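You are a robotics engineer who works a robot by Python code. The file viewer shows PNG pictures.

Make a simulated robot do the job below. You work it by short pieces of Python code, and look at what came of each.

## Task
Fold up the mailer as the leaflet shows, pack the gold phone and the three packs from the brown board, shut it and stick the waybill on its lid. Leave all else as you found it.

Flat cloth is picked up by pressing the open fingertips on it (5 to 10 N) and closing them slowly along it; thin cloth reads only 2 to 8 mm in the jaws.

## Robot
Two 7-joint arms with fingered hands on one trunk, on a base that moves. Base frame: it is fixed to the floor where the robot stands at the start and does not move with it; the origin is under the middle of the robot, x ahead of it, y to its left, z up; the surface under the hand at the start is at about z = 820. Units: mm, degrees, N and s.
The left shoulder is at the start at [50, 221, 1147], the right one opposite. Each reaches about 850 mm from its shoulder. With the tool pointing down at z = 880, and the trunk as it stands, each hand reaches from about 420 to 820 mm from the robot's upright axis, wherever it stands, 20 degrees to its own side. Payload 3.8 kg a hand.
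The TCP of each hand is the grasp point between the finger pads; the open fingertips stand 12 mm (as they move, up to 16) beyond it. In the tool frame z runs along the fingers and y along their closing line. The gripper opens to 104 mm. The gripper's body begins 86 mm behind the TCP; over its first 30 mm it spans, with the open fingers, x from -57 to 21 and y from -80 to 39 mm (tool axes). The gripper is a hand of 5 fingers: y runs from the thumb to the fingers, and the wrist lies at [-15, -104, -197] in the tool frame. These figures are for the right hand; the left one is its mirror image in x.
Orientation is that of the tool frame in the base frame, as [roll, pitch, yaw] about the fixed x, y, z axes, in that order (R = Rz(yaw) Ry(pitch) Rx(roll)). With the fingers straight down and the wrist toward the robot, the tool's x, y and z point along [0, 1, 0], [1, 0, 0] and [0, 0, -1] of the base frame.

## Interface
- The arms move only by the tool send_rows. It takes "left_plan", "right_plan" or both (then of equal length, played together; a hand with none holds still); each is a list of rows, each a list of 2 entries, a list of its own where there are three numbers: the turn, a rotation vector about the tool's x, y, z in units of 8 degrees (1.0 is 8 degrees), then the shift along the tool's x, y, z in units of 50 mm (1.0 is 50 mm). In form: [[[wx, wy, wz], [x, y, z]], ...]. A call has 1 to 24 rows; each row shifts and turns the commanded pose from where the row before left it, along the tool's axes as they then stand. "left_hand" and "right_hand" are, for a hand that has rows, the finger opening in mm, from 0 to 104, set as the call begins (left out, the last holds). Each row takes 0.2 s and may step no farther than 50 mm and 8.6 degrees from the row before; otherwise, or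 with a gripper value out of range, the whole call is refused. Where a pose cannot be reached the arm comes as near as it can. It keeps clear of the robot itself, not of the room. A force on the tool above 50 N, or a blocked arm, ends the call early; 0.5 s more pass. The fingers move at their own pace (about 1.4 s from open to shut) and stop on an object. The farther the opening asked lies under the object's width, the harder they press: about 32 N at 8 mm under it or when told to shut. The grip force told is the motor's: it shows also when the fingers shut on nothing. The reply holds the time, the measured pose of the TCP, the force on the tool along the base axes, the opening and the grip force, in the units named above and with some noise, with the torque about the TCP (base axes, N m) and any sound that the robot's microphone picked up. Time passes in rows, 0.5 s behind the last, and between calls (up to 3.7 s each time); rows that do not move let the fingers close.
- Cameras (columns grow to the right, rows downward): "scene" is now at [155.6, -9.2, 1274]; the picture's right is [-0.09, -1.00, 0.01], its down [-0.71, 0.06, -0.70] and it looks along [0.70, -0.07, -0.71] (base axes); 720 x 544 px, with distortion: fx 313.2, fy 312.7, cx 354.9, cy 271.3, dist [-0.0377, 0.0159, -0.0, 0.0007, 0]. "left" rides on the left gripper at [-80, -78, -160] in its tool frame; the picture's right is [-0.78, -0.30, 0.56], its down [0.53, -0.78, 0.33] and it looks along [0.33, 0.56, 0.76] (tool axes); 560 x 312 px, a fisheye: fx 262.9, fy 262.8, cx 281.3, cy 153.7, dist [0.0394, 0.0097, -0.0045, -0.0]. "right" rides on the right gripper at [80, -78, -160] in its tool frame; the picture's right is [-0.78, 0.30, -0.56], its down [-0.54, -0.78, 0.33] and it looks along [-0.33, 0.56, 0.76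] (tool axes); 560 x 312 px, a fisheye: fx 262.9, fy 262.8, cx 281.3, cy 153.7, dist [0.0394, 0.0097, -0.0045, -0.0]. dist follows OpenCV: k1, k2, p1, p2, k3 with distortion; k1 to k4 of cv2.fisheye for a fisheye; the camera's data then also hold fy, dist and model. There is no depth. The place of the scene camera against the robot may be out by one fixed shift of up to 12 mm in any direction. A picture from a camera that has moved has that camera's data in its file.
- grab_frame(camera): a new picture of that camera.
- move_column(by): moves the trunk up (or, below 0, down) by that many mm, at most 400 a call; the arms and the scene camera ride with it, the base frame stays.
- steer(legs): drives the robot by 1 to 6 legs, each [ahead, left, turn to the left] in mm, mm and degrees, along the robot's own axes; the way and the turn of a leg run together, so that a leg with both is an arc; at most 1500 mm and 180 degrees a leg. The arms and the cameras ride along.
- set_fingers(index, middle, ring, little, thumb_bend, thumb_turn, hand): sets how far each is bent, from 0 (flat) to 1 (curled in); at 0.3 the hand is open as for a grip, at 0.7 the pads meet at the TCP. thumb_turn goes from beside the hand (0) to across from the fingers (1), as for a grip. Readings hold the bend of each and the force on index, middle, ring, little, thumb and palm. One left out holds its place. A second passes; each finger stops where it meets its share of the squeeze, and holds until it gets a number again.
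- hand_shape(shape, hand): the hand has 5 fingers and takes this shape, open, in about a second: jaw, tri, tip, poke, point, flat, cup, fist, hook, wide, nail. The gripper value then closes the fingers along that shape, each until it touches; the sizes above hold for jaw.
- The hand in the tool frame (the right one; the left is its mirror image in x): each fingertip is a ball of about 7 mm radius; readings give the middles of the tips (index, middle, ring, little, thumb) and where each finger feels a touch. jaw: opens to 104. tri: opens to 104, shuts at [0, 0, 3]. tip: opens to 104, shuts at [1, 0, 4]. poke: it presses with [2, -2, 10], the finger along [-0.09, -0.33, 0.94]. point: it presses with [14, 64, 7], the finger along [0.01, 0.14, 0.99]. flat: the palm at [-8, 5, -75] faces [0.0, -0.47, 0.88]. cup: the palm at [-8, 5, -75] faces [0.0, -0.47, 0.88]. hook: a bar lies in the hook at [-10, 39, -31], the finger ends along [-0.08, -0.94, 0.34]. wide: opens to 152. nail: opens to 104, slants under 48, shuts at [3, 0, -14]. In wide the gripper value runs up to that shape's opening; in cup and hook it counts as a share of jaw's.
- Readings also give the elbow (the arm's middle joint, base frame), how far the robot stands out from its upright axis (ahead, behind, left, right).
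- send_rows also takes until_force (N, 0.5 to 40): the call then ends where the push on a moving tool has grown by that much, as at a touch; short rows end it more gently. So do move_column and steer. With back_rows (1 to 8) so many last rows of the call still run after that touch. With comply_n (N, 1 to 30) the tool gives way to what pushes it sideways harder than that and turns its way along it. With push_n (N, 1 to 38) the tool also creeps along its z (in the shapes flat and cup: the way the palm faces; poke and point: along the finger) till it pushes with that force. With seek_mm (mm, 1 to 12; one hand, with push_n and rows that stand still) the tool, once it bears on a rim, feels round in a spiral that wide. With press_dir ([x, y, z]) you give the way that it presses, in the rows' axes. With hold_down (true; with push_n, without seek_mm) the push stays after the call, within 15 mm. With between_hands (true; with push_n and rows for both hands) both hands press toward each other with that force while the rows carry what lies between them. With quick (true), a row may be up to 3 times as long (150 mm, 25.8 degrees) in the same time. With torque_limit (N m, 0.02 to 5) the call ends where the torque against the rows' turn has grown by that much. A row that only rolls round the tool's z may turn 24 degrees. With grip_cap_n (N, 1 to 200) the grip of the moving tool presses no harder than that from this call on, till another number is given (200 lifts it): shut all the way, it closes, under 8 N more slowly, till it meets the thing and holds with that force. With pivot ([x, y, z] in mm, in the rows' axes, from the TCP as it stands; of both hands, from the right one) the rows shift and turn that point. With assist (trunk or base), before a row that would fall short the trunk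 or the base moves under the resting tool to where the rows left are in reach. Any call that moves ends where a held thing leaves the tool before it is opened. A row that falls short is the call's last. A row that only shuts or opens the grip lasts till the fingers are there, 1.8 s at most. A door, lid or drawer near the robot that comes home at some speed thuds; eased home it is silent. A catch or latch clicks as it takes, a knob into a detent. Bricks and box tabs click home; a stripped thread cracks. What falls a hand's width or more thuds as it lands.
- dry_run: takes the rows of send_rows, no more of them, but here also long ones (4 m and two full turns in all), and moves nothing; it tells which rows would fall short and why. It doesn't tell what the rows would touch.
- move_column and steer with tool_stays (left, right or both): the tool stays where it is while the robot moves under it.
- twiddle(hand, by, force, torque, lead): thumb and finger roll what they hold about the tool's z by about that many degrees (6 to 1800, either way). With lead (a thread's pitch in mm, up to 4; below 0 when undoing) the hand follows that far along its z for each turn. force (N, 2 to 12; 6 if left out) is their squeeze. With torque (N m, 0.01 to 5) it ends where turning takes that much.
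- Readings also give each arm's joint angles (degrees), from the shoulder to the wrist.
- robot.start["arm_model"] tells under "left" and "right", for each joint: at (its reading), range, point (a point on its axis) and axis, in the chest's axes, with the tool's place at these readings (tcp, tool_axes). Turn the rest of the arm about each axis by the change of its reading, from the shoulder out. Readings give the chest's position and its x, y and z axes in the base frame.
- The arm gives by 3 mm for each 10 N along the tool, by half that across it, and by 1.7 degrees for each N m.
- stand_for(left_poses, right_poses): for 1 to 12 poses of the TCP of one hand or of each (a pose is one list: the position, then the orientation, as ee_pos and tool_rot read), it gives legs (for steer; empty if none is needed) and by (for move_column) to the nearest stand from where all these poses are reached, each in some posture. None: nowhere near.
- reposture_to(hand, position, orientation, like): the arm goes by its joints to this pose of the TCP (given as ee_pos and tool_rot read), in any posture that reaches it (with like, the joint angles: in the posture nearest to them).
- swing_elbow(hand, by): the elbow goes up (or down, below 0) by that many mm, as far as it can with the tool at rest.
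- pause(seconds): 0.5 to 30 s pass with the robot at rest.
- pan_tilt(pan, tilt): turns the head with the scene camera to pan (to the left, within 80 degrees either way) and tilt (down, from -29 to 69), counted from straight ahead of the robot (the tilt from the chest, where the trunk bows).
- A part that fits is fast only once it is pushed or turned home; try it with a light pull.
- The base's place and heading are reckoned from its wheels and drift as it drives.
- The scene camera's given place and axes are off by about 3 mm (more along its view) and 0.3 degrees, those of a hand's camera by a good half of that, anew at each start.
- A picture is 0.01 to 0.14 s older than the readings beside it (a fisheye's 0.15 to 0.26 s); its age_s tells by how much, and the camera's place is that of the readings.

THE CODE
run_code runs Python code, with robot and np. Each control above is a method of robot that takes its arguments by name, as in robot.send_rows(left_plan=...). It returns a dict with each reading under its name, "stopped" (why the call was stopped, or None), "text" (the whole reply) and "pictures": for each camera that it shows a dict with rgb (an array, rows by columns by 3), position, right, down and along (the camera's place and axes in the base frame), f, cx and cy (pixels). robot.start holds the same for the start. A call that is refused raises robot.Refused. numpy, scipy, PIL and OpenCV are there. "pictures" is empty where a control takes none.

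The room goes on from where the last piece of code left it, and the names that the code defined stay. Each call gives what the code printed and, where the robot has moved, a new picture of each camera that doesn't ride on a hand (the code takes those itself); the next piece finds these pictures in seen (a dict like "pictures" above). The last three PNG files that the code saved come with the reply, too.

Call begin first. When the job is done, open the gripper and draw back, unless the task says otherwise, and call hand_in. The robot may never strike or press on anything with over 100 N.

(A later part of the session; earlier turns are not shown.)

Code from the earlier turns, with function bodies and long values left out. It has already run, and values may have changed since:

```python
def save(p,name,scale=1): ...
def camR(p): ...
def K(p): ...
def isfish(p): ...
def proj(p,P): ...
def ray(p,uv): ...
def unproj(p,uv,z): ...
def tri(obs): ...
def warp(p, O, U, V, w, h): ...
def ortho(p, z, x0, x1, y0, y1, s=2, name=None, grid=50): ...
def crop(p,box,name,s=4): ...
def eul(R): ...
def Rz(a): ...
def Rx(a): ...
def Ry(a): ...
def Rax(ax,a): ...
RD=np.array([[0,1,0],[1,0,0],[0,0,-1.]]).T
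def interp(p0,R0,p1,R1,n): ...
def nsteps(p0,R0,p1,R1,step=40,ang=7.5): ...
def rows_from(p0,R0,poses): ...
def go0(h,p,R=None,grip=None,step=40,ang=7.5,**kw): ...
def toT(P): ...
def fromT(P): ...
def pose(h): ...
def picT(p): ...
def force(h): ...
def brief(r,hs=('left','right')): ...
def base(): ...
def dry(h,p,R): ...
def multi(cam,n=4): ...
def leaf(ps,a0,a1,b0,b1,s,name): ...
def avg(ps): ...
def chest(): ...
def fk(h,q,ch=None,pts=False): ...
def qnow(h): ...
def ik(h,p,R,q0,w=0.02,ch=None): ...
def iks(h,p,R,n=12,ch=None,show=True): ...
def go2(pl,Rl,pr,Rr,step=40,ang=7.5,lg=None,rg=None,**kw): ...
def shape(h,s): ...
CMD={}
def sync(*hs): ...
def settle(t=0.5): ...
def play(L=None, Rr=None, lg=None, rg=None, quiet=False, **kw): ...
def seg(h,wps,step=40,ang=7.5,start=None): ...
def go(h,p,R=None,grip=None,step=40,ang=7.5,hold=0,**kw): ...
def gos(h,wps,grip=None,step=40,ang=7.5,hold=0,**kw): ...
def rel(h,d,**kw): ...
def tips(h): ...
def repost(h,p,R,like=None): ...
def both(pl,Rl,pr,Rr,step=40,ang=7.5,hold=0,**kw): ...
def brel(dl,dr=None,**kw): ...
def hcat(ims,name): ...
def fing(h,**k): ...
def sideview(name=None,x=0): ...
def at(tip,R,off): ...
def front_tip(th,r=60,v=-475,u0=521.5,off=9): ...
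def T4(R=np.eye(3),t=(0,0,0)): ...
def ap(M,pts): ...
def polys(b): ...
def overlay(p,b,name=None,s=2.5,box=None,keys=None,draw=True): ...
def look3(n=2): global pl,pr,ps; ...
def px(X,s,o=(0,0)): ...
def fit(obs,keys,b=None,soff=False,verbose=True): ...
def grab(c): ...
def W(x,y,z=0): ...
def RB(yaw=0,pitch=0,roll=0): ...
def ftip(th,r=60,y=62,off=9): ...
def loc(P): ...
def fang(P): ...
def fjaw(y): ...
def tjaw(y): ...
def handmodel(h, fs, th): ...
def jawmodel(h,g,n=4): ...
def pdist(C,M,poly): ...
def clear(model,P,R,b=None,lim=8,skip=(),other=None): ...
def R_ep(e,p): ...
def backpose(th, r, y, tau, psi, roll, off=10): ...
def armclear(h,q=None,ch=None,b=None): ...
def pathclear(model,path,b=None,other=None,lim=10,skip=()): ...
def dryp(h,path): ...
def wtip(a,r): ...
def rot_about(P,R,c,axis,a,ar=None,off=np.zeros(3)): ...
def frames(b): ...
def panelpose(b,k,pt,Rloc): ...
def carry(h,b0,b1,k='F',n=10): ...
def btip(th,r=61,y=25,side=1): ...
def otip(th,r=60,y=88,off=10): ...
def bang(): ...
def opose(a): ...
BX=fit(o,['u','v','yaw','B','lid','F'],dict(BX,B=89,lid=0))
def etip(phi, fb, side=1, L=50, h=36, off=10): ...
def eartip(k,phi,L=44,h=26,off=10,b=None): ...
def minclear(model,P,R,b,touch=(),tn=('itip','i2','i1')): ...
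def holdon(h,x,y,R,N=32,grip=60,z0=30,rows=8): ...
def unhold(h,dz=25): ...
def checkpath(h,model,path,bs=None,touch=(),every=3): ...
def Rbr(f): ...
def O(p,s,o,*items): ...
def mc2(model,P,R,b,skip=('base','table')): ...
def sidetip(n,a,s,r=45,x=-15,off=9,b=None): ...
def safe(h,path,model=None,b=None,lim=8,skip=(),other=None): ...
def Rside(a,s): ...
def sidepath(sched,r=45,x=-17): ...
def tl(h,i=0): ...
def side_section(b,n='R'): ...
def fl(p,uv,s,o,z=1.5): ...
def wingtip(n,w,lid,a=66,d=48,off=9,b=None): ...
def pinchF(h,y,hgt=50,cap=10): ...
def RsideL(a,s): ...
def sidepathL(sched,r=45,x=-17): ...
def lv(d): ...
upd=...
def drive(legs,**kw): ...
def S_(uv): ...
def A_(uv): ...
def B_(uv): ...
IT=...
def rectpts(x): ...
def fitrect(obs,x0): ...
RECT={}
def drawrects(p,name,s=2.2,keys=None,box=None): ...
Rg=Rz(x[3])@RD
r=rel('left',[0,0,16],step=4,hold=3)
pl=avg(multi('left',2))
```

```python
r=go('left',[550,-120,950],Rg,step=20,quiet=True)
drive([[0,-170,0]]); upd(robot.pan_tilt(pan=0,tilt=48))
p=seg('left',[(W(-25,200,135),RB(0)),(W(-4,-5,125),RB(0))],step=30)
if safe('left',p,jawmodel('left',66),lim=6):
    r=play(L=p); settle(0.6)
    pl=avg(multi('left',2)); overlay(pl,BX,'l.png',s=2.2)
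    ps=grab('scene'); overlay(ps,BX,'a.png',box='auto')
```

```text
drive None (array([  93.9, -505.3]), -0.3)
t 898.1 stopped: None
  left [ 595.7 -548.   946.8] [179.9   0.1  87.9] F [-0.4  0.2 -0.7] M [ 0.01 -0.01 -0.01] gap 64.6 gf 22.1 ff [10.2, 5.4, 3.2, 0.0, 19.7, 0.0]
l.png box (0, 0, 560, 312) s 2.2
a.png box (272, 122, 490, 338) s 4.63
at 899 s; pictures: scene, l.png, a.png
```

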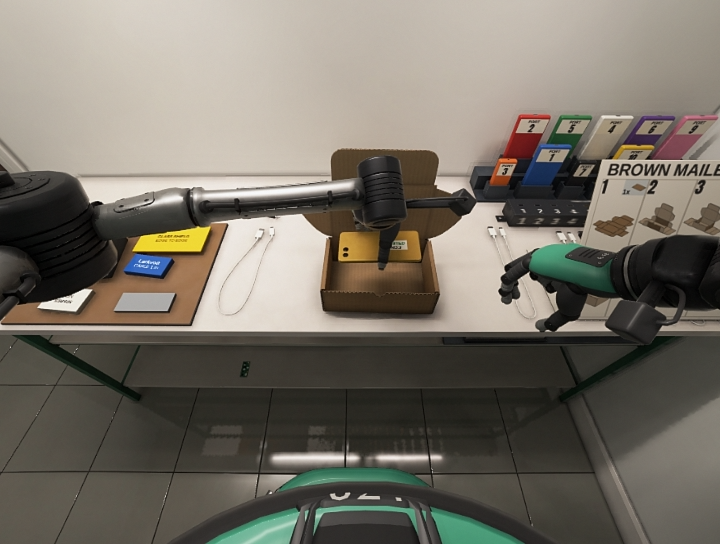

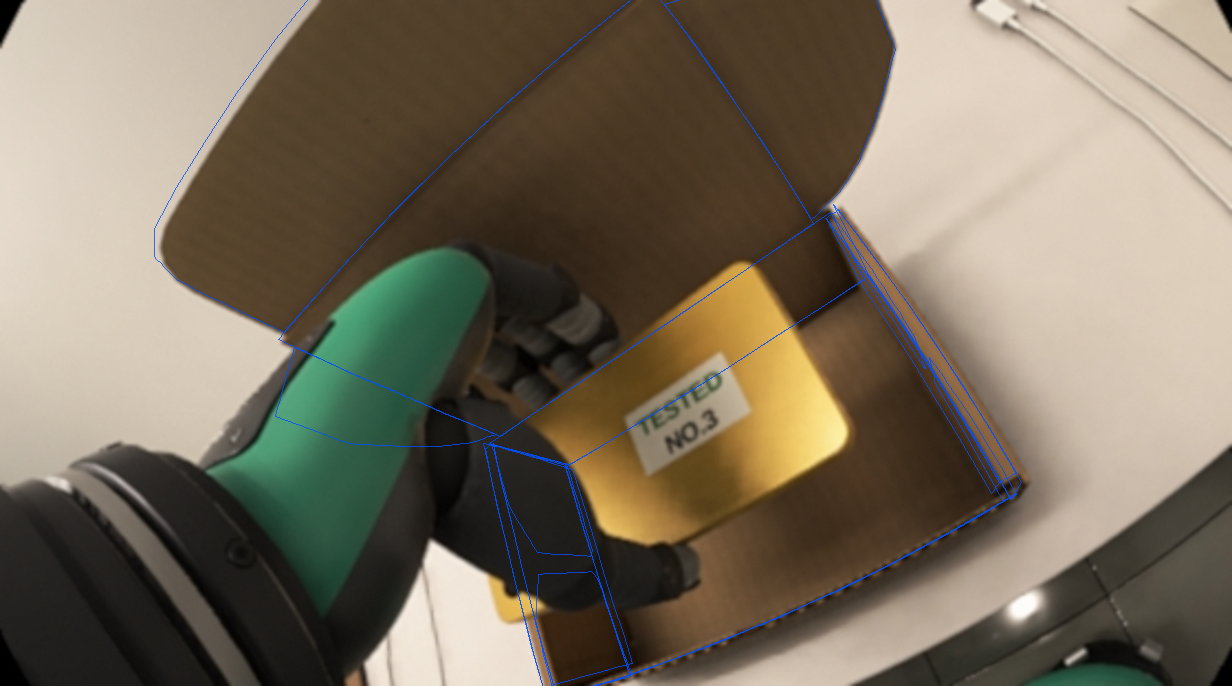

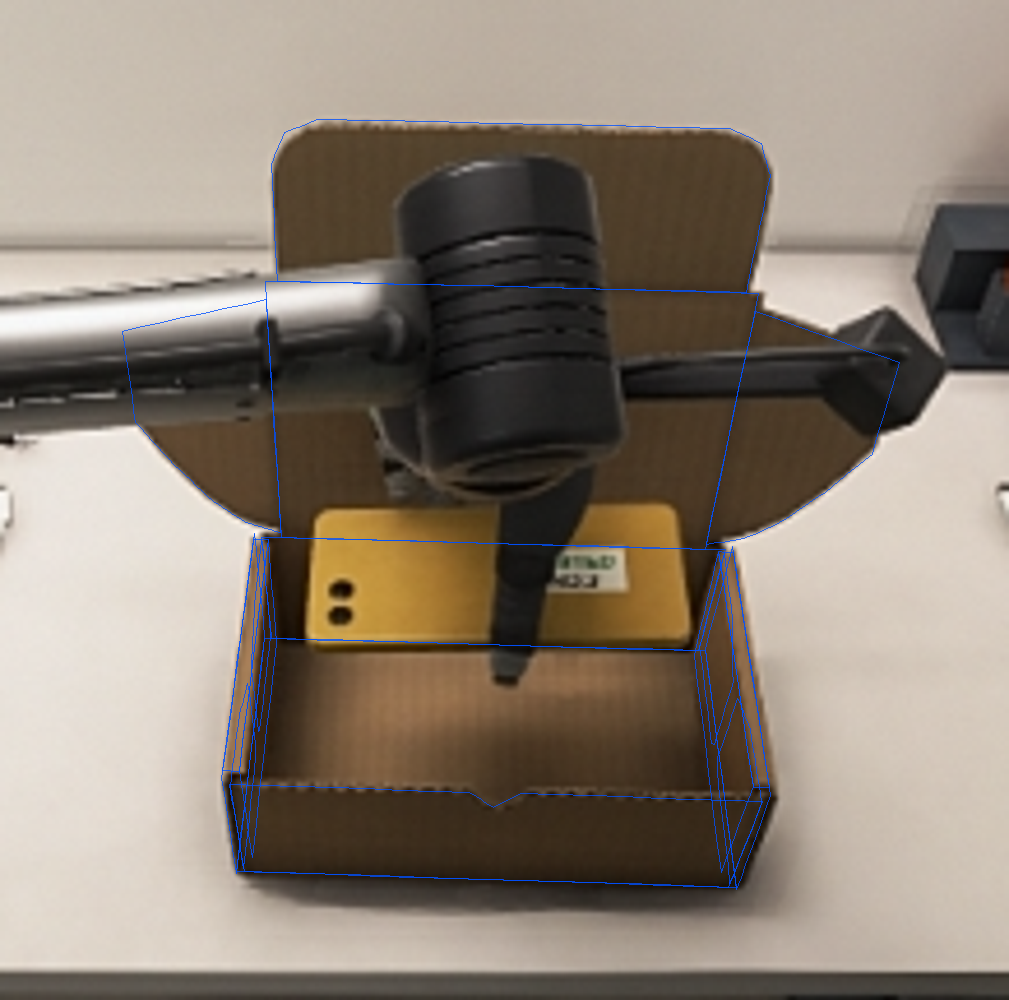

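```python
def place(h,x,y,R,zc,gopen,zup=125,f=3.5):
    r=go(h,W(x,y,zc+45),R,step=20,quiet=True)
    r=go(h,W(x,y,zc+12),R,step=8,until_force=4,quiet=True)
    if r['stopped']: brief(r,(h,)); print('early stop',loc(pose(h)[0])); return None
    r=go(h,W(x,y,zc-8),R,step=1.5,until_force=f); print('down at',loc(pose(h)[0]).round(1))
    return r
r=place('left',0,-5,RB(0),12,76)
pl=avg(multi('left',2)); overlay(pl,BX,'l.png',s=2.2)
```

```text
t 904.4 stopped: stopped in row 11 (left hand): the force on the tool changed by as much as was asked; the commanded pose now lies on the row's line, as far along as the tool got
  left [ 599.9 -548.   834.8] [179.9   0.   87.9] F [-0.6 -0.4 -0.5] M [ 0.01 -0.04 -0.01] gap 63.7 gf 22.0 ff [10.0, 6.6, 3.4, 0.0, 20.4, 0.0]
  > stopped in row 11 (left hand): the force on the tool changed by as much as was asked; the commanded pose now lies on the row's line, as far along as the tool got
down at [-0.2 -3.8 12.3]
l.png box (0, 0, 560, 312) s 2.2
at 904 s; pictures: scene, l.png
```

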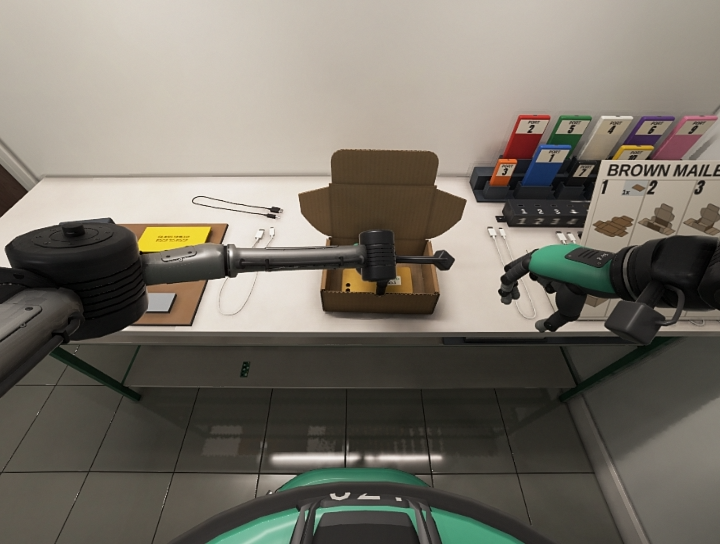

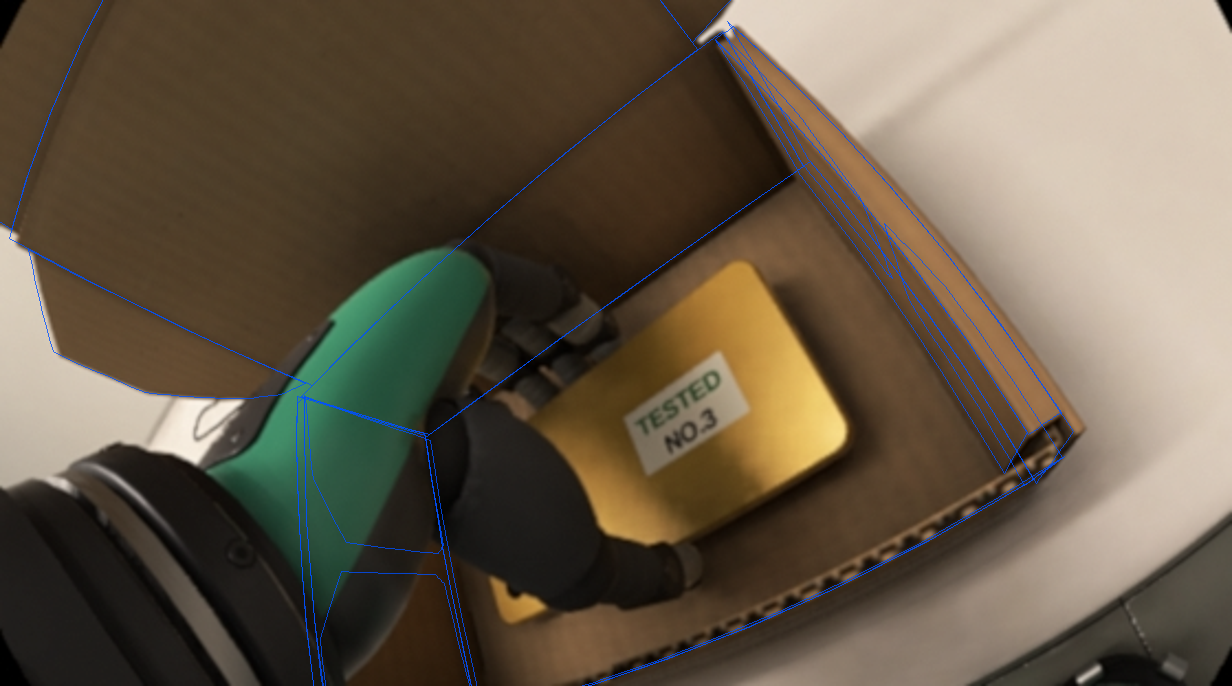

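```python
r=play(L=[CMD['left']]*4,lg=0,grip_cap_n=2,quiet=True)
r=play(L=[CMD['left']]*4,lg=77); settle(0.5); print([loc(t).round(0) for t in tips('left')])
r=go('left',W(-3,-5,30),RB(0),step=6,quiet=True)
r=go('left',W(-6,-5,120),RB(0),step=20,quiet=True)
r=go('left',[520,-260,960],RD,step=35,quiet=True)
settle(0.5); ps=avg(multi('scene',2)); overlay(ps,BX,'a.png',box='auto',keys=['base'])
drive([[0,190,0]]); upd(robot.pan_tilt(pan=25,tilt=48))
x=RECT['yellow']
p=seg('left',[([620,-70,930],Rz(-3)@RD),([x[0],x[1]-5,875],RD)],step=35); print(dryp('left',p))
checkpath('left',jawmodel('left',98),p,every=4)
```

```text
t 908.1 stopped: None
  left [ 599.3 -547.6  835. ] [179.8   0.   87.9] F [-1.7 -0.   1.3] M [-0.   -0.09  0.01] gap 73.7 gf 0.2 ff [0.0, 1.4, 0.1, 0.0, 0.1, 0.0]
[array([41., -9.,  9.]), array([42.,  8.,  9.]), array([41., 23., 13.]), array([38., 40., 25.]), array([-47.,  -3.,   9.])]
a.png box (272, 121, 491, 338) s 4.608
drive None (array([  95. , -309.5]), 0.3)
every row is in reach
0 [-74. 477. 129.] [58, 75, -69, 127, 44, -63, 59] e 0 m 17 leaf 840 box 402 (98, 'packs', 'mtip')
4 [ 28. 475.  94.] [56, 56, -63, 101, 44, -60, 45] e 0 m 43 leaf 816 box 339 (63, 'packs', 'itip')
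7 [107. 477.  52.] [56, 39, -59, 75, 41, -56, 35] e 0 m 59 leaf 804 box 301 (22, 'packs', 'itip')
at 918 s; pictures: scene, a.png
```

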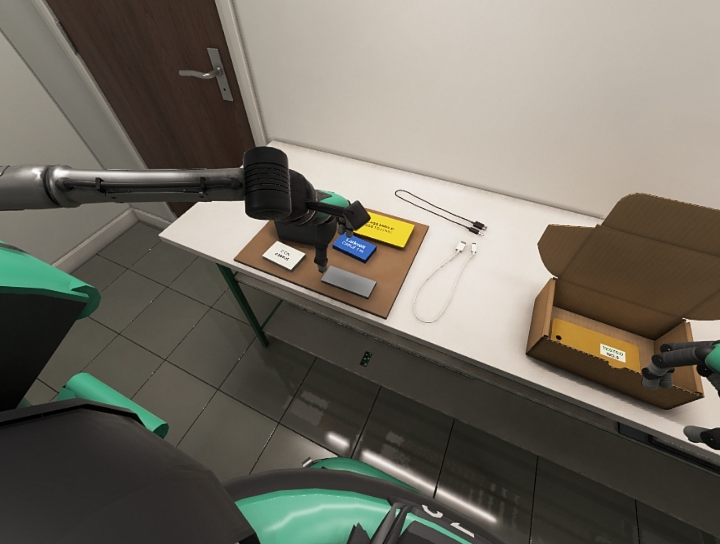

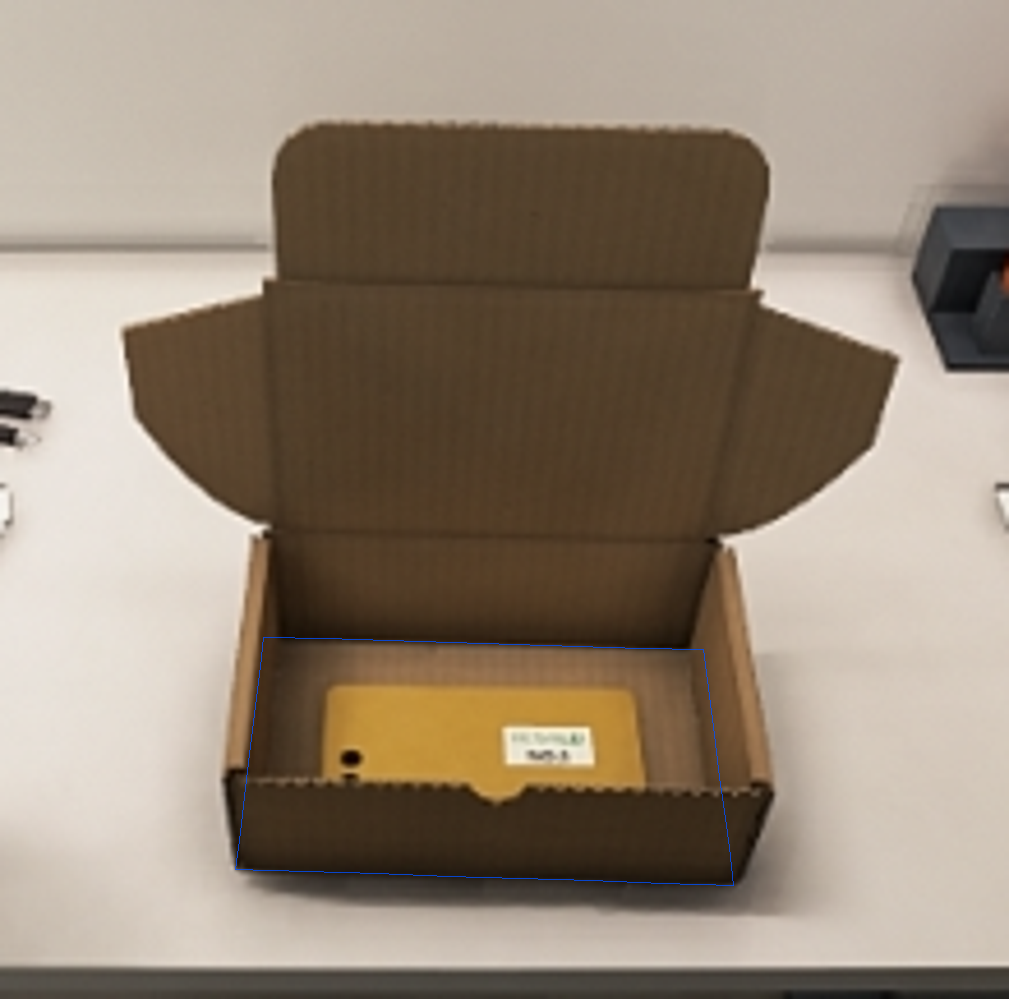

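```python
r=play(L=p,lg=96,grip_cap_n=200); settle(1.0); print(tips('left').round(1))
pl=avg(multi('left',3)); drawrects(pl,'l.png',keys=['yellow','blue','board'])
ps=grab('scene'); drawrects(ps,'s.png',5,box=(225,170,455,325),keys=['yellow','blue','board','white'])
```

```text
t 919.7 stopped: None
  left [724.9 -72.8 876.7] [179.9   0.2  89.7] F [ 0.2 -0.3  0.3] M [ 0.05  0.02 -0.03] gap 95.3 gf 0.0 ff [0.1, 0.1, 0.0, 0.1, 0.0, 0.1]
[[779.7 -78.1 871.7]
 [779.9 -62.9 872.4]
 [782.  -45.9 876.5]
 [779.  -29.7 893.9]
 [667.8 -72.9 873. ]]
at 921 s; pictures: scene, l.png, s.png
```

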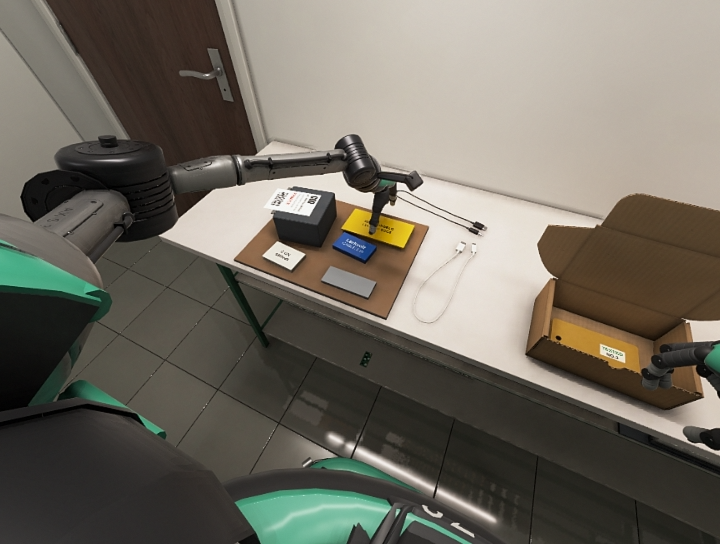

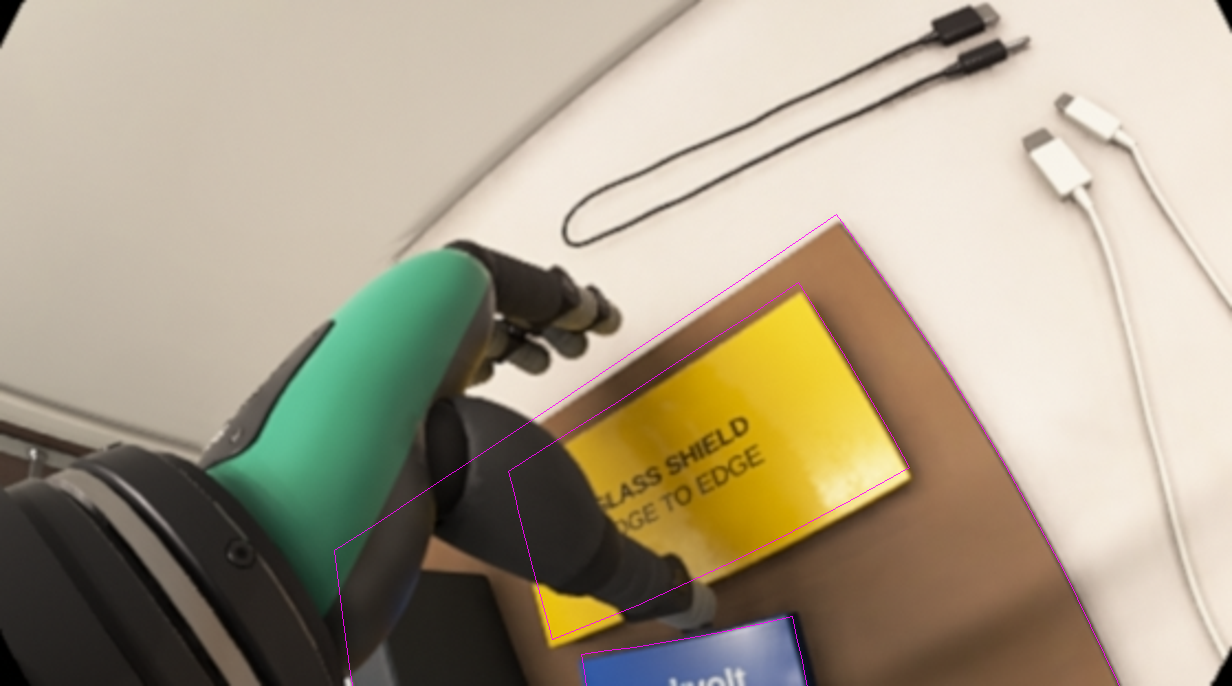

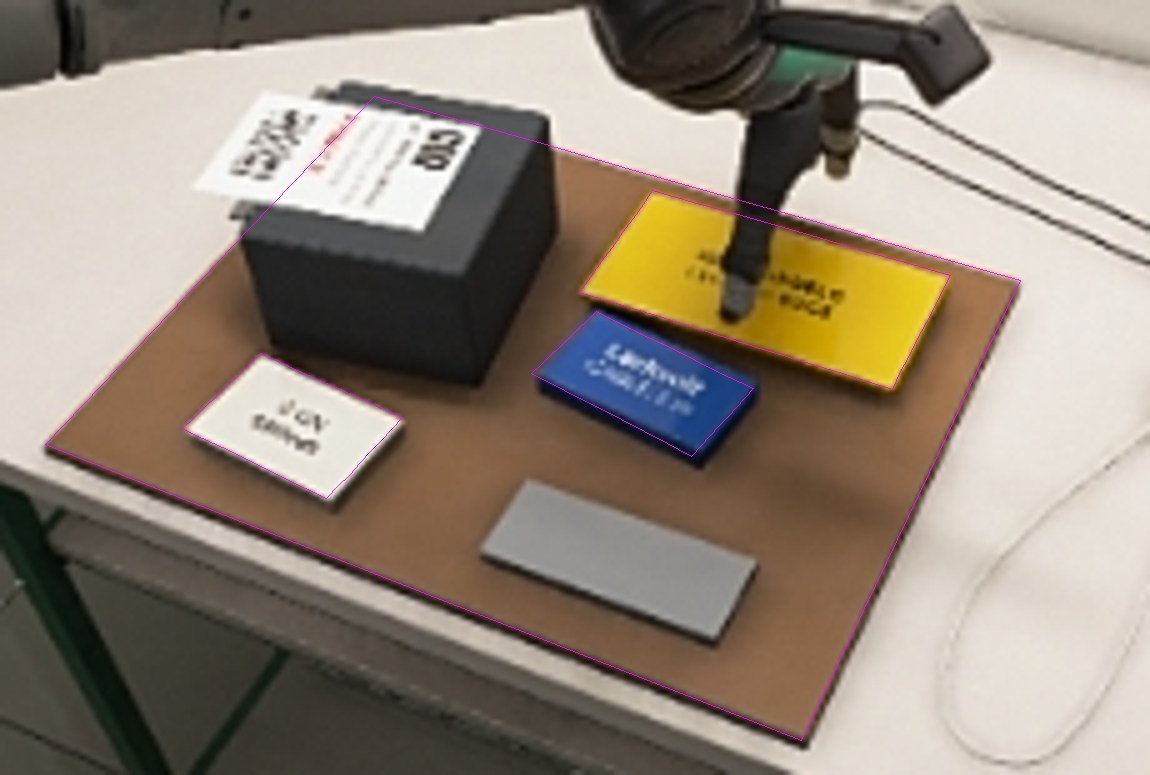

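```python
C_=lambda uv:(pl,px(uv,2.2))
o=[IT['yellow'][0]+[C_((549,643))],IT['yellow'][1]+[C_((911,475))],IT['yellow'][2]+[C_((802,291))],IT['yellow'][3]]
x,e=fitrect(o,RECT['yellow']); print(x,e); RECT['yellow']=x
def touchdown(h,xy,R,z0,z1,f=3):
    go(h,[xy[0],xy[1],z0],R,step=8,quiet=True)
    r=go(h,[xy[0],xy[1],z1],R,step=1.5,until_force=f); print(tips(h).round(1)); return r
r=touchdown('left',[x[0],x[1]-4],RD,852,828)
pl=avg(multi('left',2)); drawrects(pl,'l.png',keys=['yellow','blue','board'])
```

```text
[721.9 -65.9 838.2  -0.4 159.1  81.6] 0.56
t 923.2 stopped: stopped in row 5 (left hand): the force on the tool changed by as much as was asked; the commanded pose now lies on the row's line, as far along as the tool got
  left [722.2 -72.4 849.8] [179.9   0.2  89.7] F [ 0.3 -0.1  0.7] M [-0.02  0.08  0.04] gap 95.3 gf 0.0 ff [0.1, 0.1, 0.0, 0.1, 0.9, 0.0]
  > stopped in row 5 (left hand): the force on the tool changed by as much as was asked; the commanded pose now lies on the row's line, as far along as the tool got
[[777.1 -77.7 845.1]
 [777.3 -62.5 845.8]
 [779.5 -45.5 849.8]
 [776.4 -29.2 867.2]
 [665.2 -72.5 846.6]]
at 923 s; pictures: scene, l.png
```

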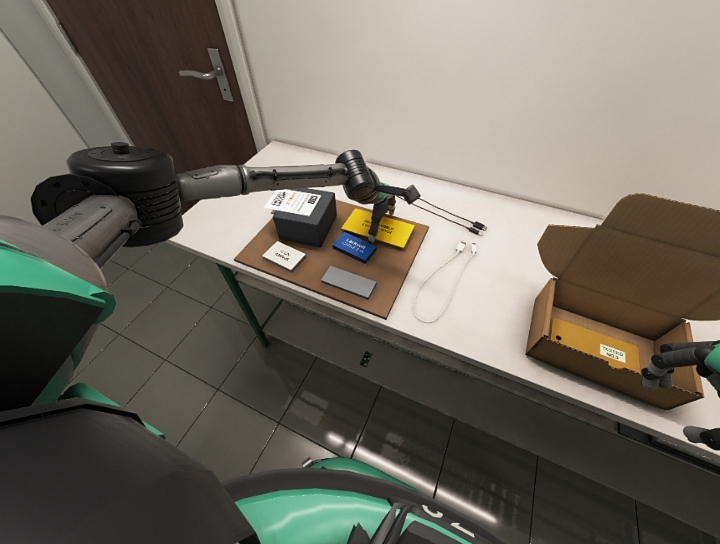

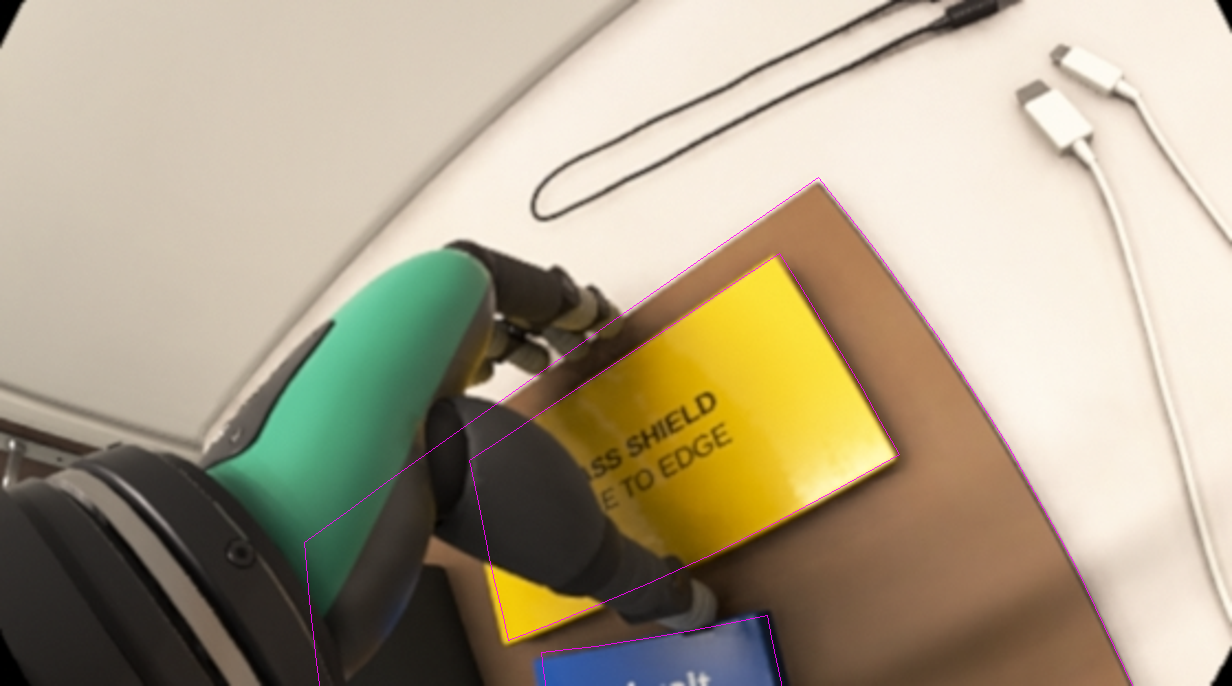

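```python
go('left',[722,-70,853],RD,step=4,quiet=True)
r=touchdown('left',[728,-70],RD,850,828)
if pose('left')[0][2]<843:
    P=pose('left')[0]
    r=go('left',[724,-70,CMD['left'][0][2]+0.3],RD,step=1,grip=0,hold=8,grip_cap_n=12); r=settle(0.5); print(tips('left').round(1), r['left_touch'],r['left_finger forces'])
    r=rel('left',[0,0,16],step=4,hold=3); print(r['left_touch'],r.get('left_mean force'))
pl=avg(multi('left',2)); drawrects(pl,'l.png',keys=['yellow','blue','board'])
```

```text
t 927.0 stopped: stopped in row 10 (left hand): the force on the tool changed by as much as was asked; the commanded pose now lies on the row's line, as far along as the tool got
  left [727.4 -70.3 840.1] [-179.9   -0.4   90.3] F [-0.1 -0.8  1.8] M [-0.03 -0.02 -0.02] gap 94.0 gf 0.1 ff [0.0, 0.7, 0.0, 0.0, 0.1, 0.0]
  > stopped in row 10 (left hand): the force on the tool changed by as much as was asked; the commanded pose now lies on the row's line, as far along as the tool got
[[782.3 -75.  835.2]
 [782.4 -59.8 836. ]
 [784.4 -42.8 840.2]
 [781.2 -26.7 857.8]
 [671.9 -70.2 837. ]]
t 929.5 stopped: None
  left [724.8 -70.1 840.7] [179.9  -0.1  89.7] F [-0.1 -0.3 -0.2] M [0.02 0.01 0.04] gap 78.2 gf 11.9 ff [5.8, 3.8, 2.1, 0.0, 11.8, 0.0]
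[[771.7 -76.6 836.7]
 [771.3 -59.4 836.6]
 [771.1 -43.  840.8]
 [769.  -27.7 853.8]
 [680.  -69.9 837.2]] [[-6.8, 41.3, 4.2], [10.6, 42.6, 3.9], [26.7, 40.8, -0.1], None, [0.1, -39.7, 2.9]] [5.9, 3.7, 2.1, 0.0, 11.8, 0.0]
t 931.5 stopped: None
  left [724.5 -68.  855.6] [-179.9    0.    89.8] F [-0.6  0.3  0.6] M [ 0.03 -0.01 -0.01] gap 78.3 gf 11.9 ff [5.8, 3.6, 2.0, 0.0, 11.5, 0.0]
[[-6.0, 41.8, 3.0], [10.0, 42.0, 3.7], [28.2, 41.2, 0.1], None, [0.4, -40.6, 2.9]] [0.06, 0.15, -0.51]
at 932 s; pictures: scene, l.png
```

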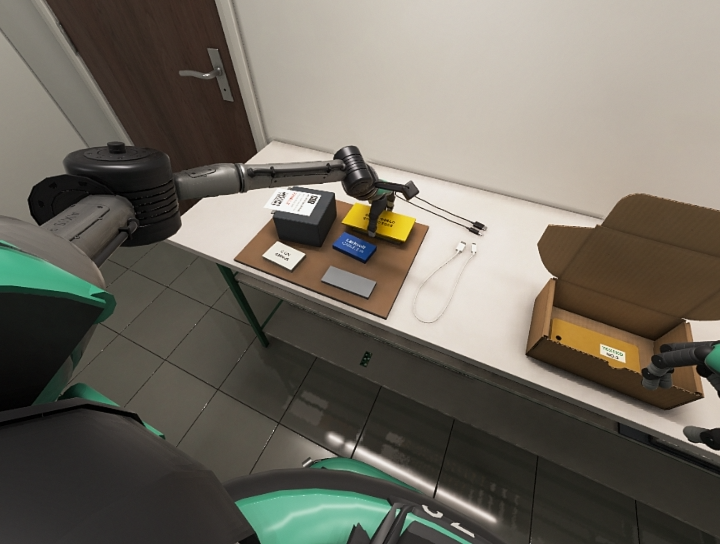

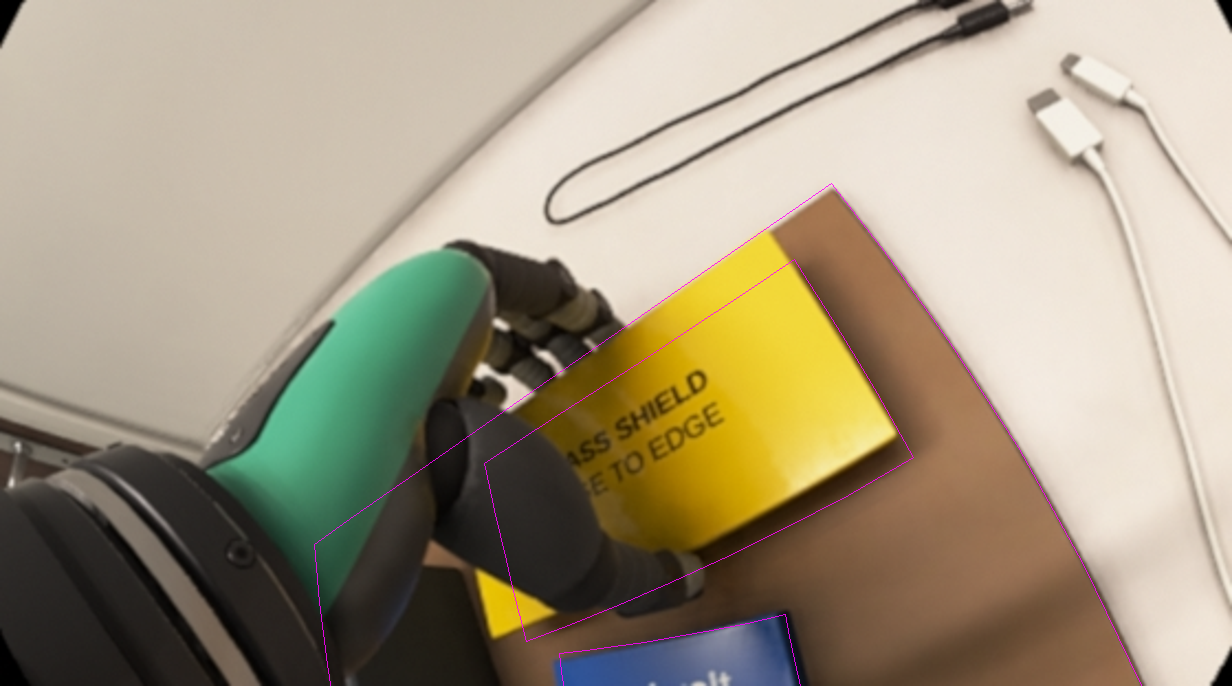

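```python
r=gos('left',[([724,-75,940],RD),([560,-130,950],RD)],step=25,quiet=True)
settle(0.5); ps=grab('scene'); crop(ps,(225,170,455,325),'s.png',s=4)
drive([[0,-195,0]]); upd(robot.pan_tilt(pan=0,tilt=48))
p=seg('left',[(W(-25,200,135),RB(0)),(W(-4,-4,125),RB(0))],step=30)
if safe('left',p,jawmodel('left',80),lim=6):
    r=play(L=p); settle(0.6)
    pl=avg(multi('left',2)); overlay(pl,BX,'l.png',s=2.2)
    ps=grab('scene'); overlay(ps,BX,'a.png',box='auto')
```

```text
drive None (array([  93.1, -505.3]), 0.4)
t 940.2 stopped: None
  left [ 596.8 -547.5  946.3] [-179.9    0.1   88.1] F [0.8 0.2 0.1] M [-0.02  0.03 -0.01] gap 76.8 gf 12.1 ff [6.3, 3.8, 1.4, 0.0, 11.8, 0.0]
l.png box (0, 0, 560, 312) s 2.2
a.png box (273, 122, 491, 339) s 4.608
at 941 s; pictures: scene, s.png, l.png, a.png
```

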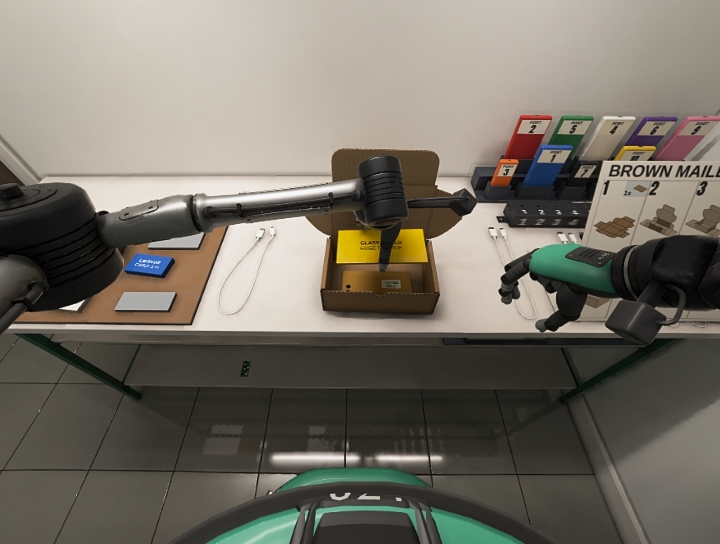

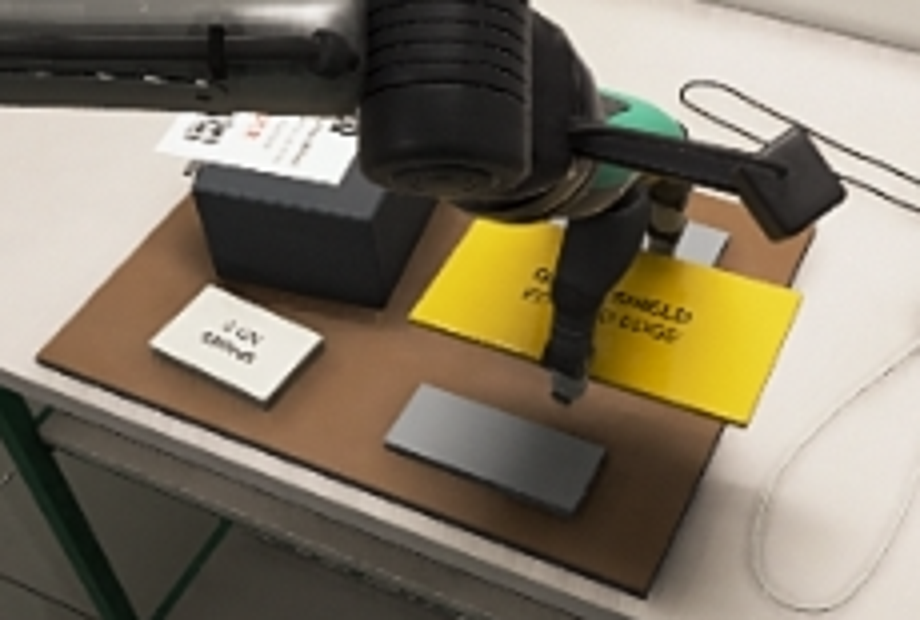

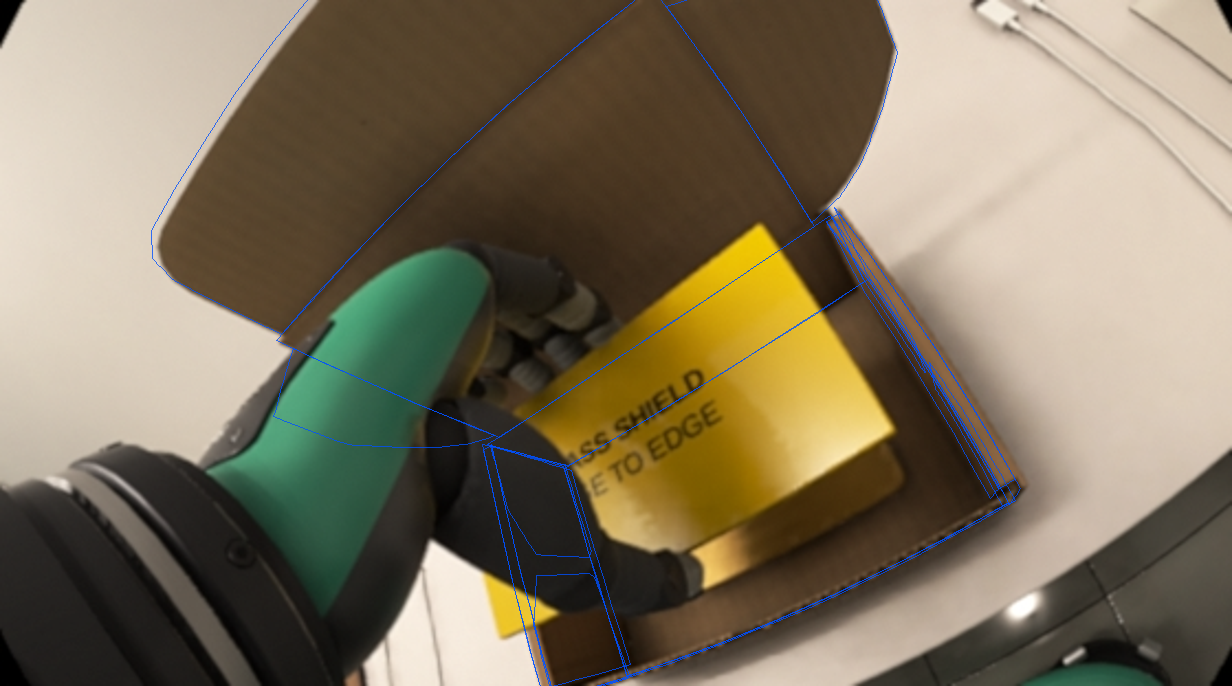

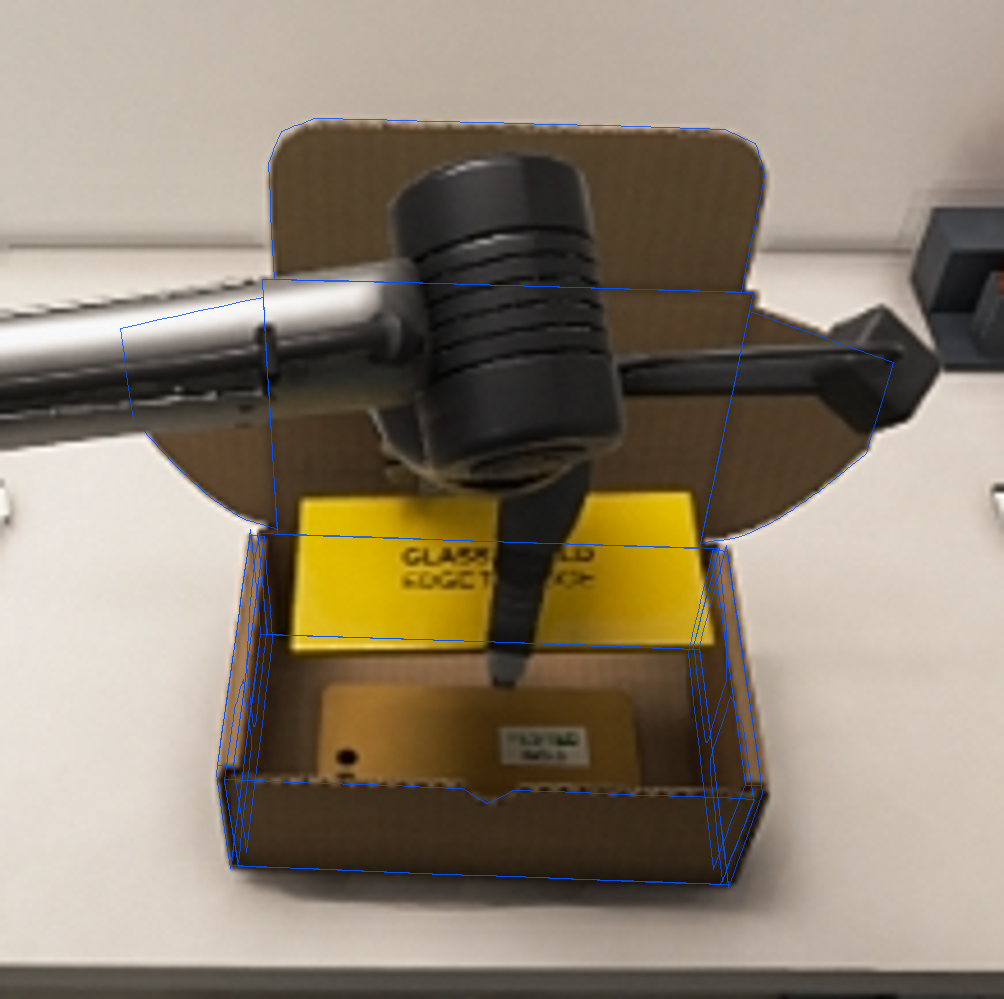

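```python
r=place('left',-3,-4,RB(-2),17,88,f=3)
if r is not None:
    pl=avg(multi('left',2)); overlay(pl,BX,'l.png',s=2.2)
    r=play(L=[CMD['left']]*3,lg=0,grip_cap_n=2,quiet=True)
    r=play(L=[CMD['left']]*5,lg=88); settle(0.5); print([loc(t).round(0) for t in tips('left')])
    r=go('left',W(-4,-4,36),RB(-1),step=6)
    r=go('left',W(-6,-4,120),RB(0),step=20,quiet=True)
    r=go('left',[520,-260,960],RD,step=35,quiet=True)
    settle(0.5); ps=avg(multi('scene',2)); overlay(ps,BX,'a.png',box='auto',keys=['base'])
```

```text
t 947.2 stopped: stopped in row 14 (left hand): the force on the tool changed by as much as was asked; the commanded pose now lies on the row's line, as far along as the tool got
  left [ 598.1 -548.3  835.4] [-179.9    0.    85.9] F [-0.3 -0.5  1.6] M [ 0.05 -0.05  0.01] gap 77.5 gf 12.1 ff [6.3, 4.9, 1.4, 0.0, 11.1, 0.1]
  > stopped in row 14 (left hand): the force on the tool changed by as much as was asked; the commanded pose now lies on the row's line, as far along as the tool got
down at [-2.  -4.2 12.9]
l.png box (0, 0, 560, 312) s 2.2
t 950.8 stopped: None
  left [ 598.1 -548.3  835.2] [-179.9    0.    85.9] F [-0.4  0.8 -0.6] M [ 0.02 -0.03  0.02] gap 85.5 gf 0.0 ff [0.0, 0.7, 0.1, 0.0, 0.0, 0.0]
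[array([ 48., -12.,   9.]), array([51.,  5., 10.]), array([50., 21., 11.]), array([46., 36., 26.]), array([-53.,  -2.,   9.])]
t 952.8 stopped: None
  left [ 594.6 -549.2  856.3] [-179.9    0.1   86.8] F [ 0.5 -0.3 -0.2] M [-0.02 -0.03 -0.03] gap 87.3 gf 0.0 ff [0.0, 0.0, 0.1, 0.0, 0.7, 0.0]
a.png box (273, 121, 491, 338) s 4.608
at 957 s; pictures: scene, l.png, a.png
```

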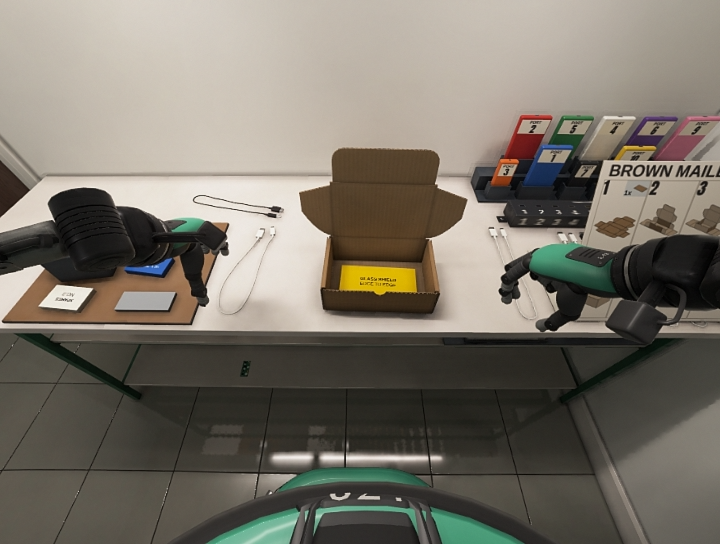

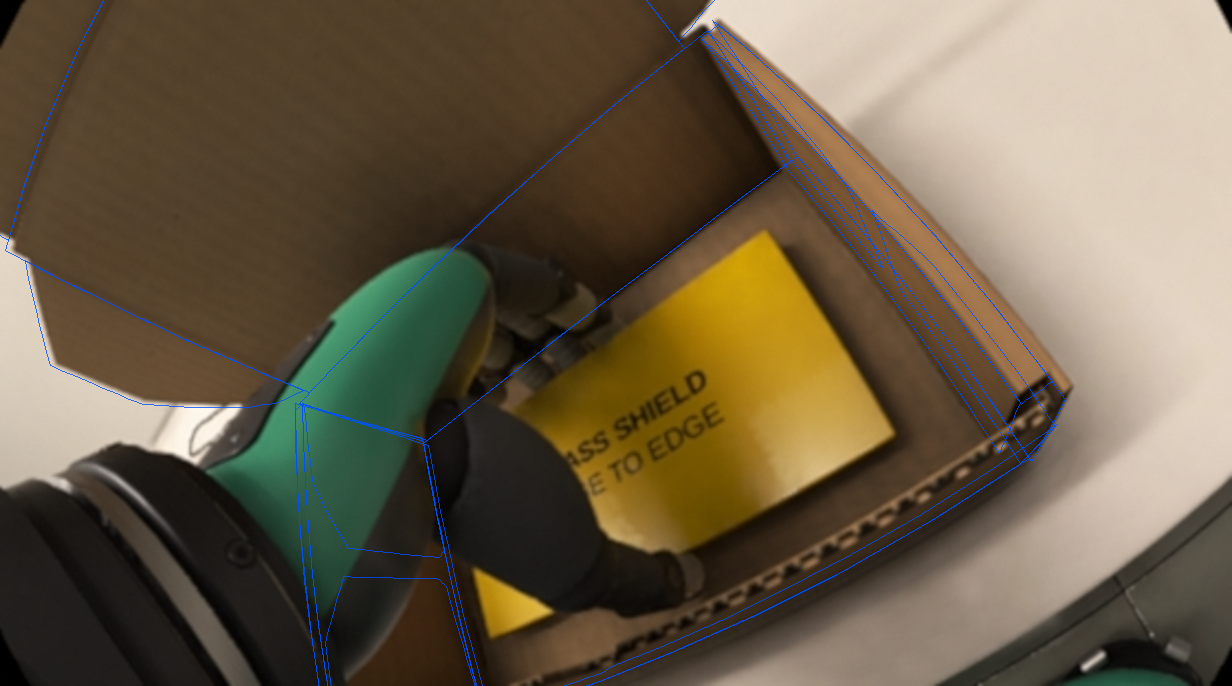

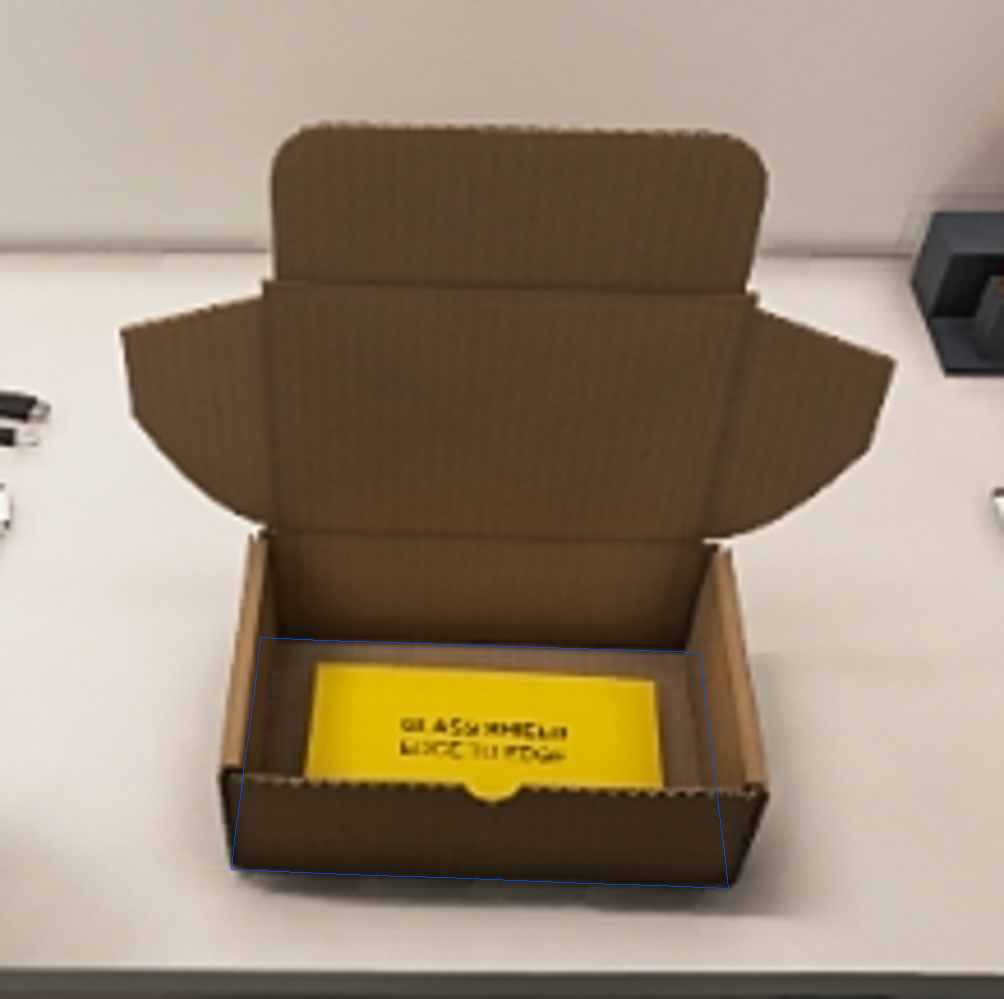

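```python
x=RECT['blue']; Rg=Rz(x[3])@RD; Pg=np.array([x[0]+1,x[1],0])+Rz(x[3])@[0,-4,0]
p=seg('left',[([600,-100,930],Rg),(Pg+[0,0,875],Rg)],step=35)
if safe('left',p):
    r=play(L=p,lg=68,grip_cap_n=200); settle(1.0); print(tips('left').round(1))
    pl=avg(multi('left',3)); drawrects(pl,'l.png',keys=['white','blue','board'])
```

```text
t 959.5 stopped: None
  left [636.8 -43.1 874.4] [-179.9   -0.2   79.7] F [-0.3  0.3 -0.6] M [-0.    0.03  0.01] gap 69.3 gf 0.0 ff [0.0, 0.1, 0.0, 0.0, 0.0, 0.0]
[[676.6 -56.7 870.4]
 [679.3 -40.  870.1]
 [682.9 -24.3 873.9]
 [686.6  -9.7 887.4]
 [596.2 -35.7 871.2]]
at 960 s; pictures: scene, l.png
```

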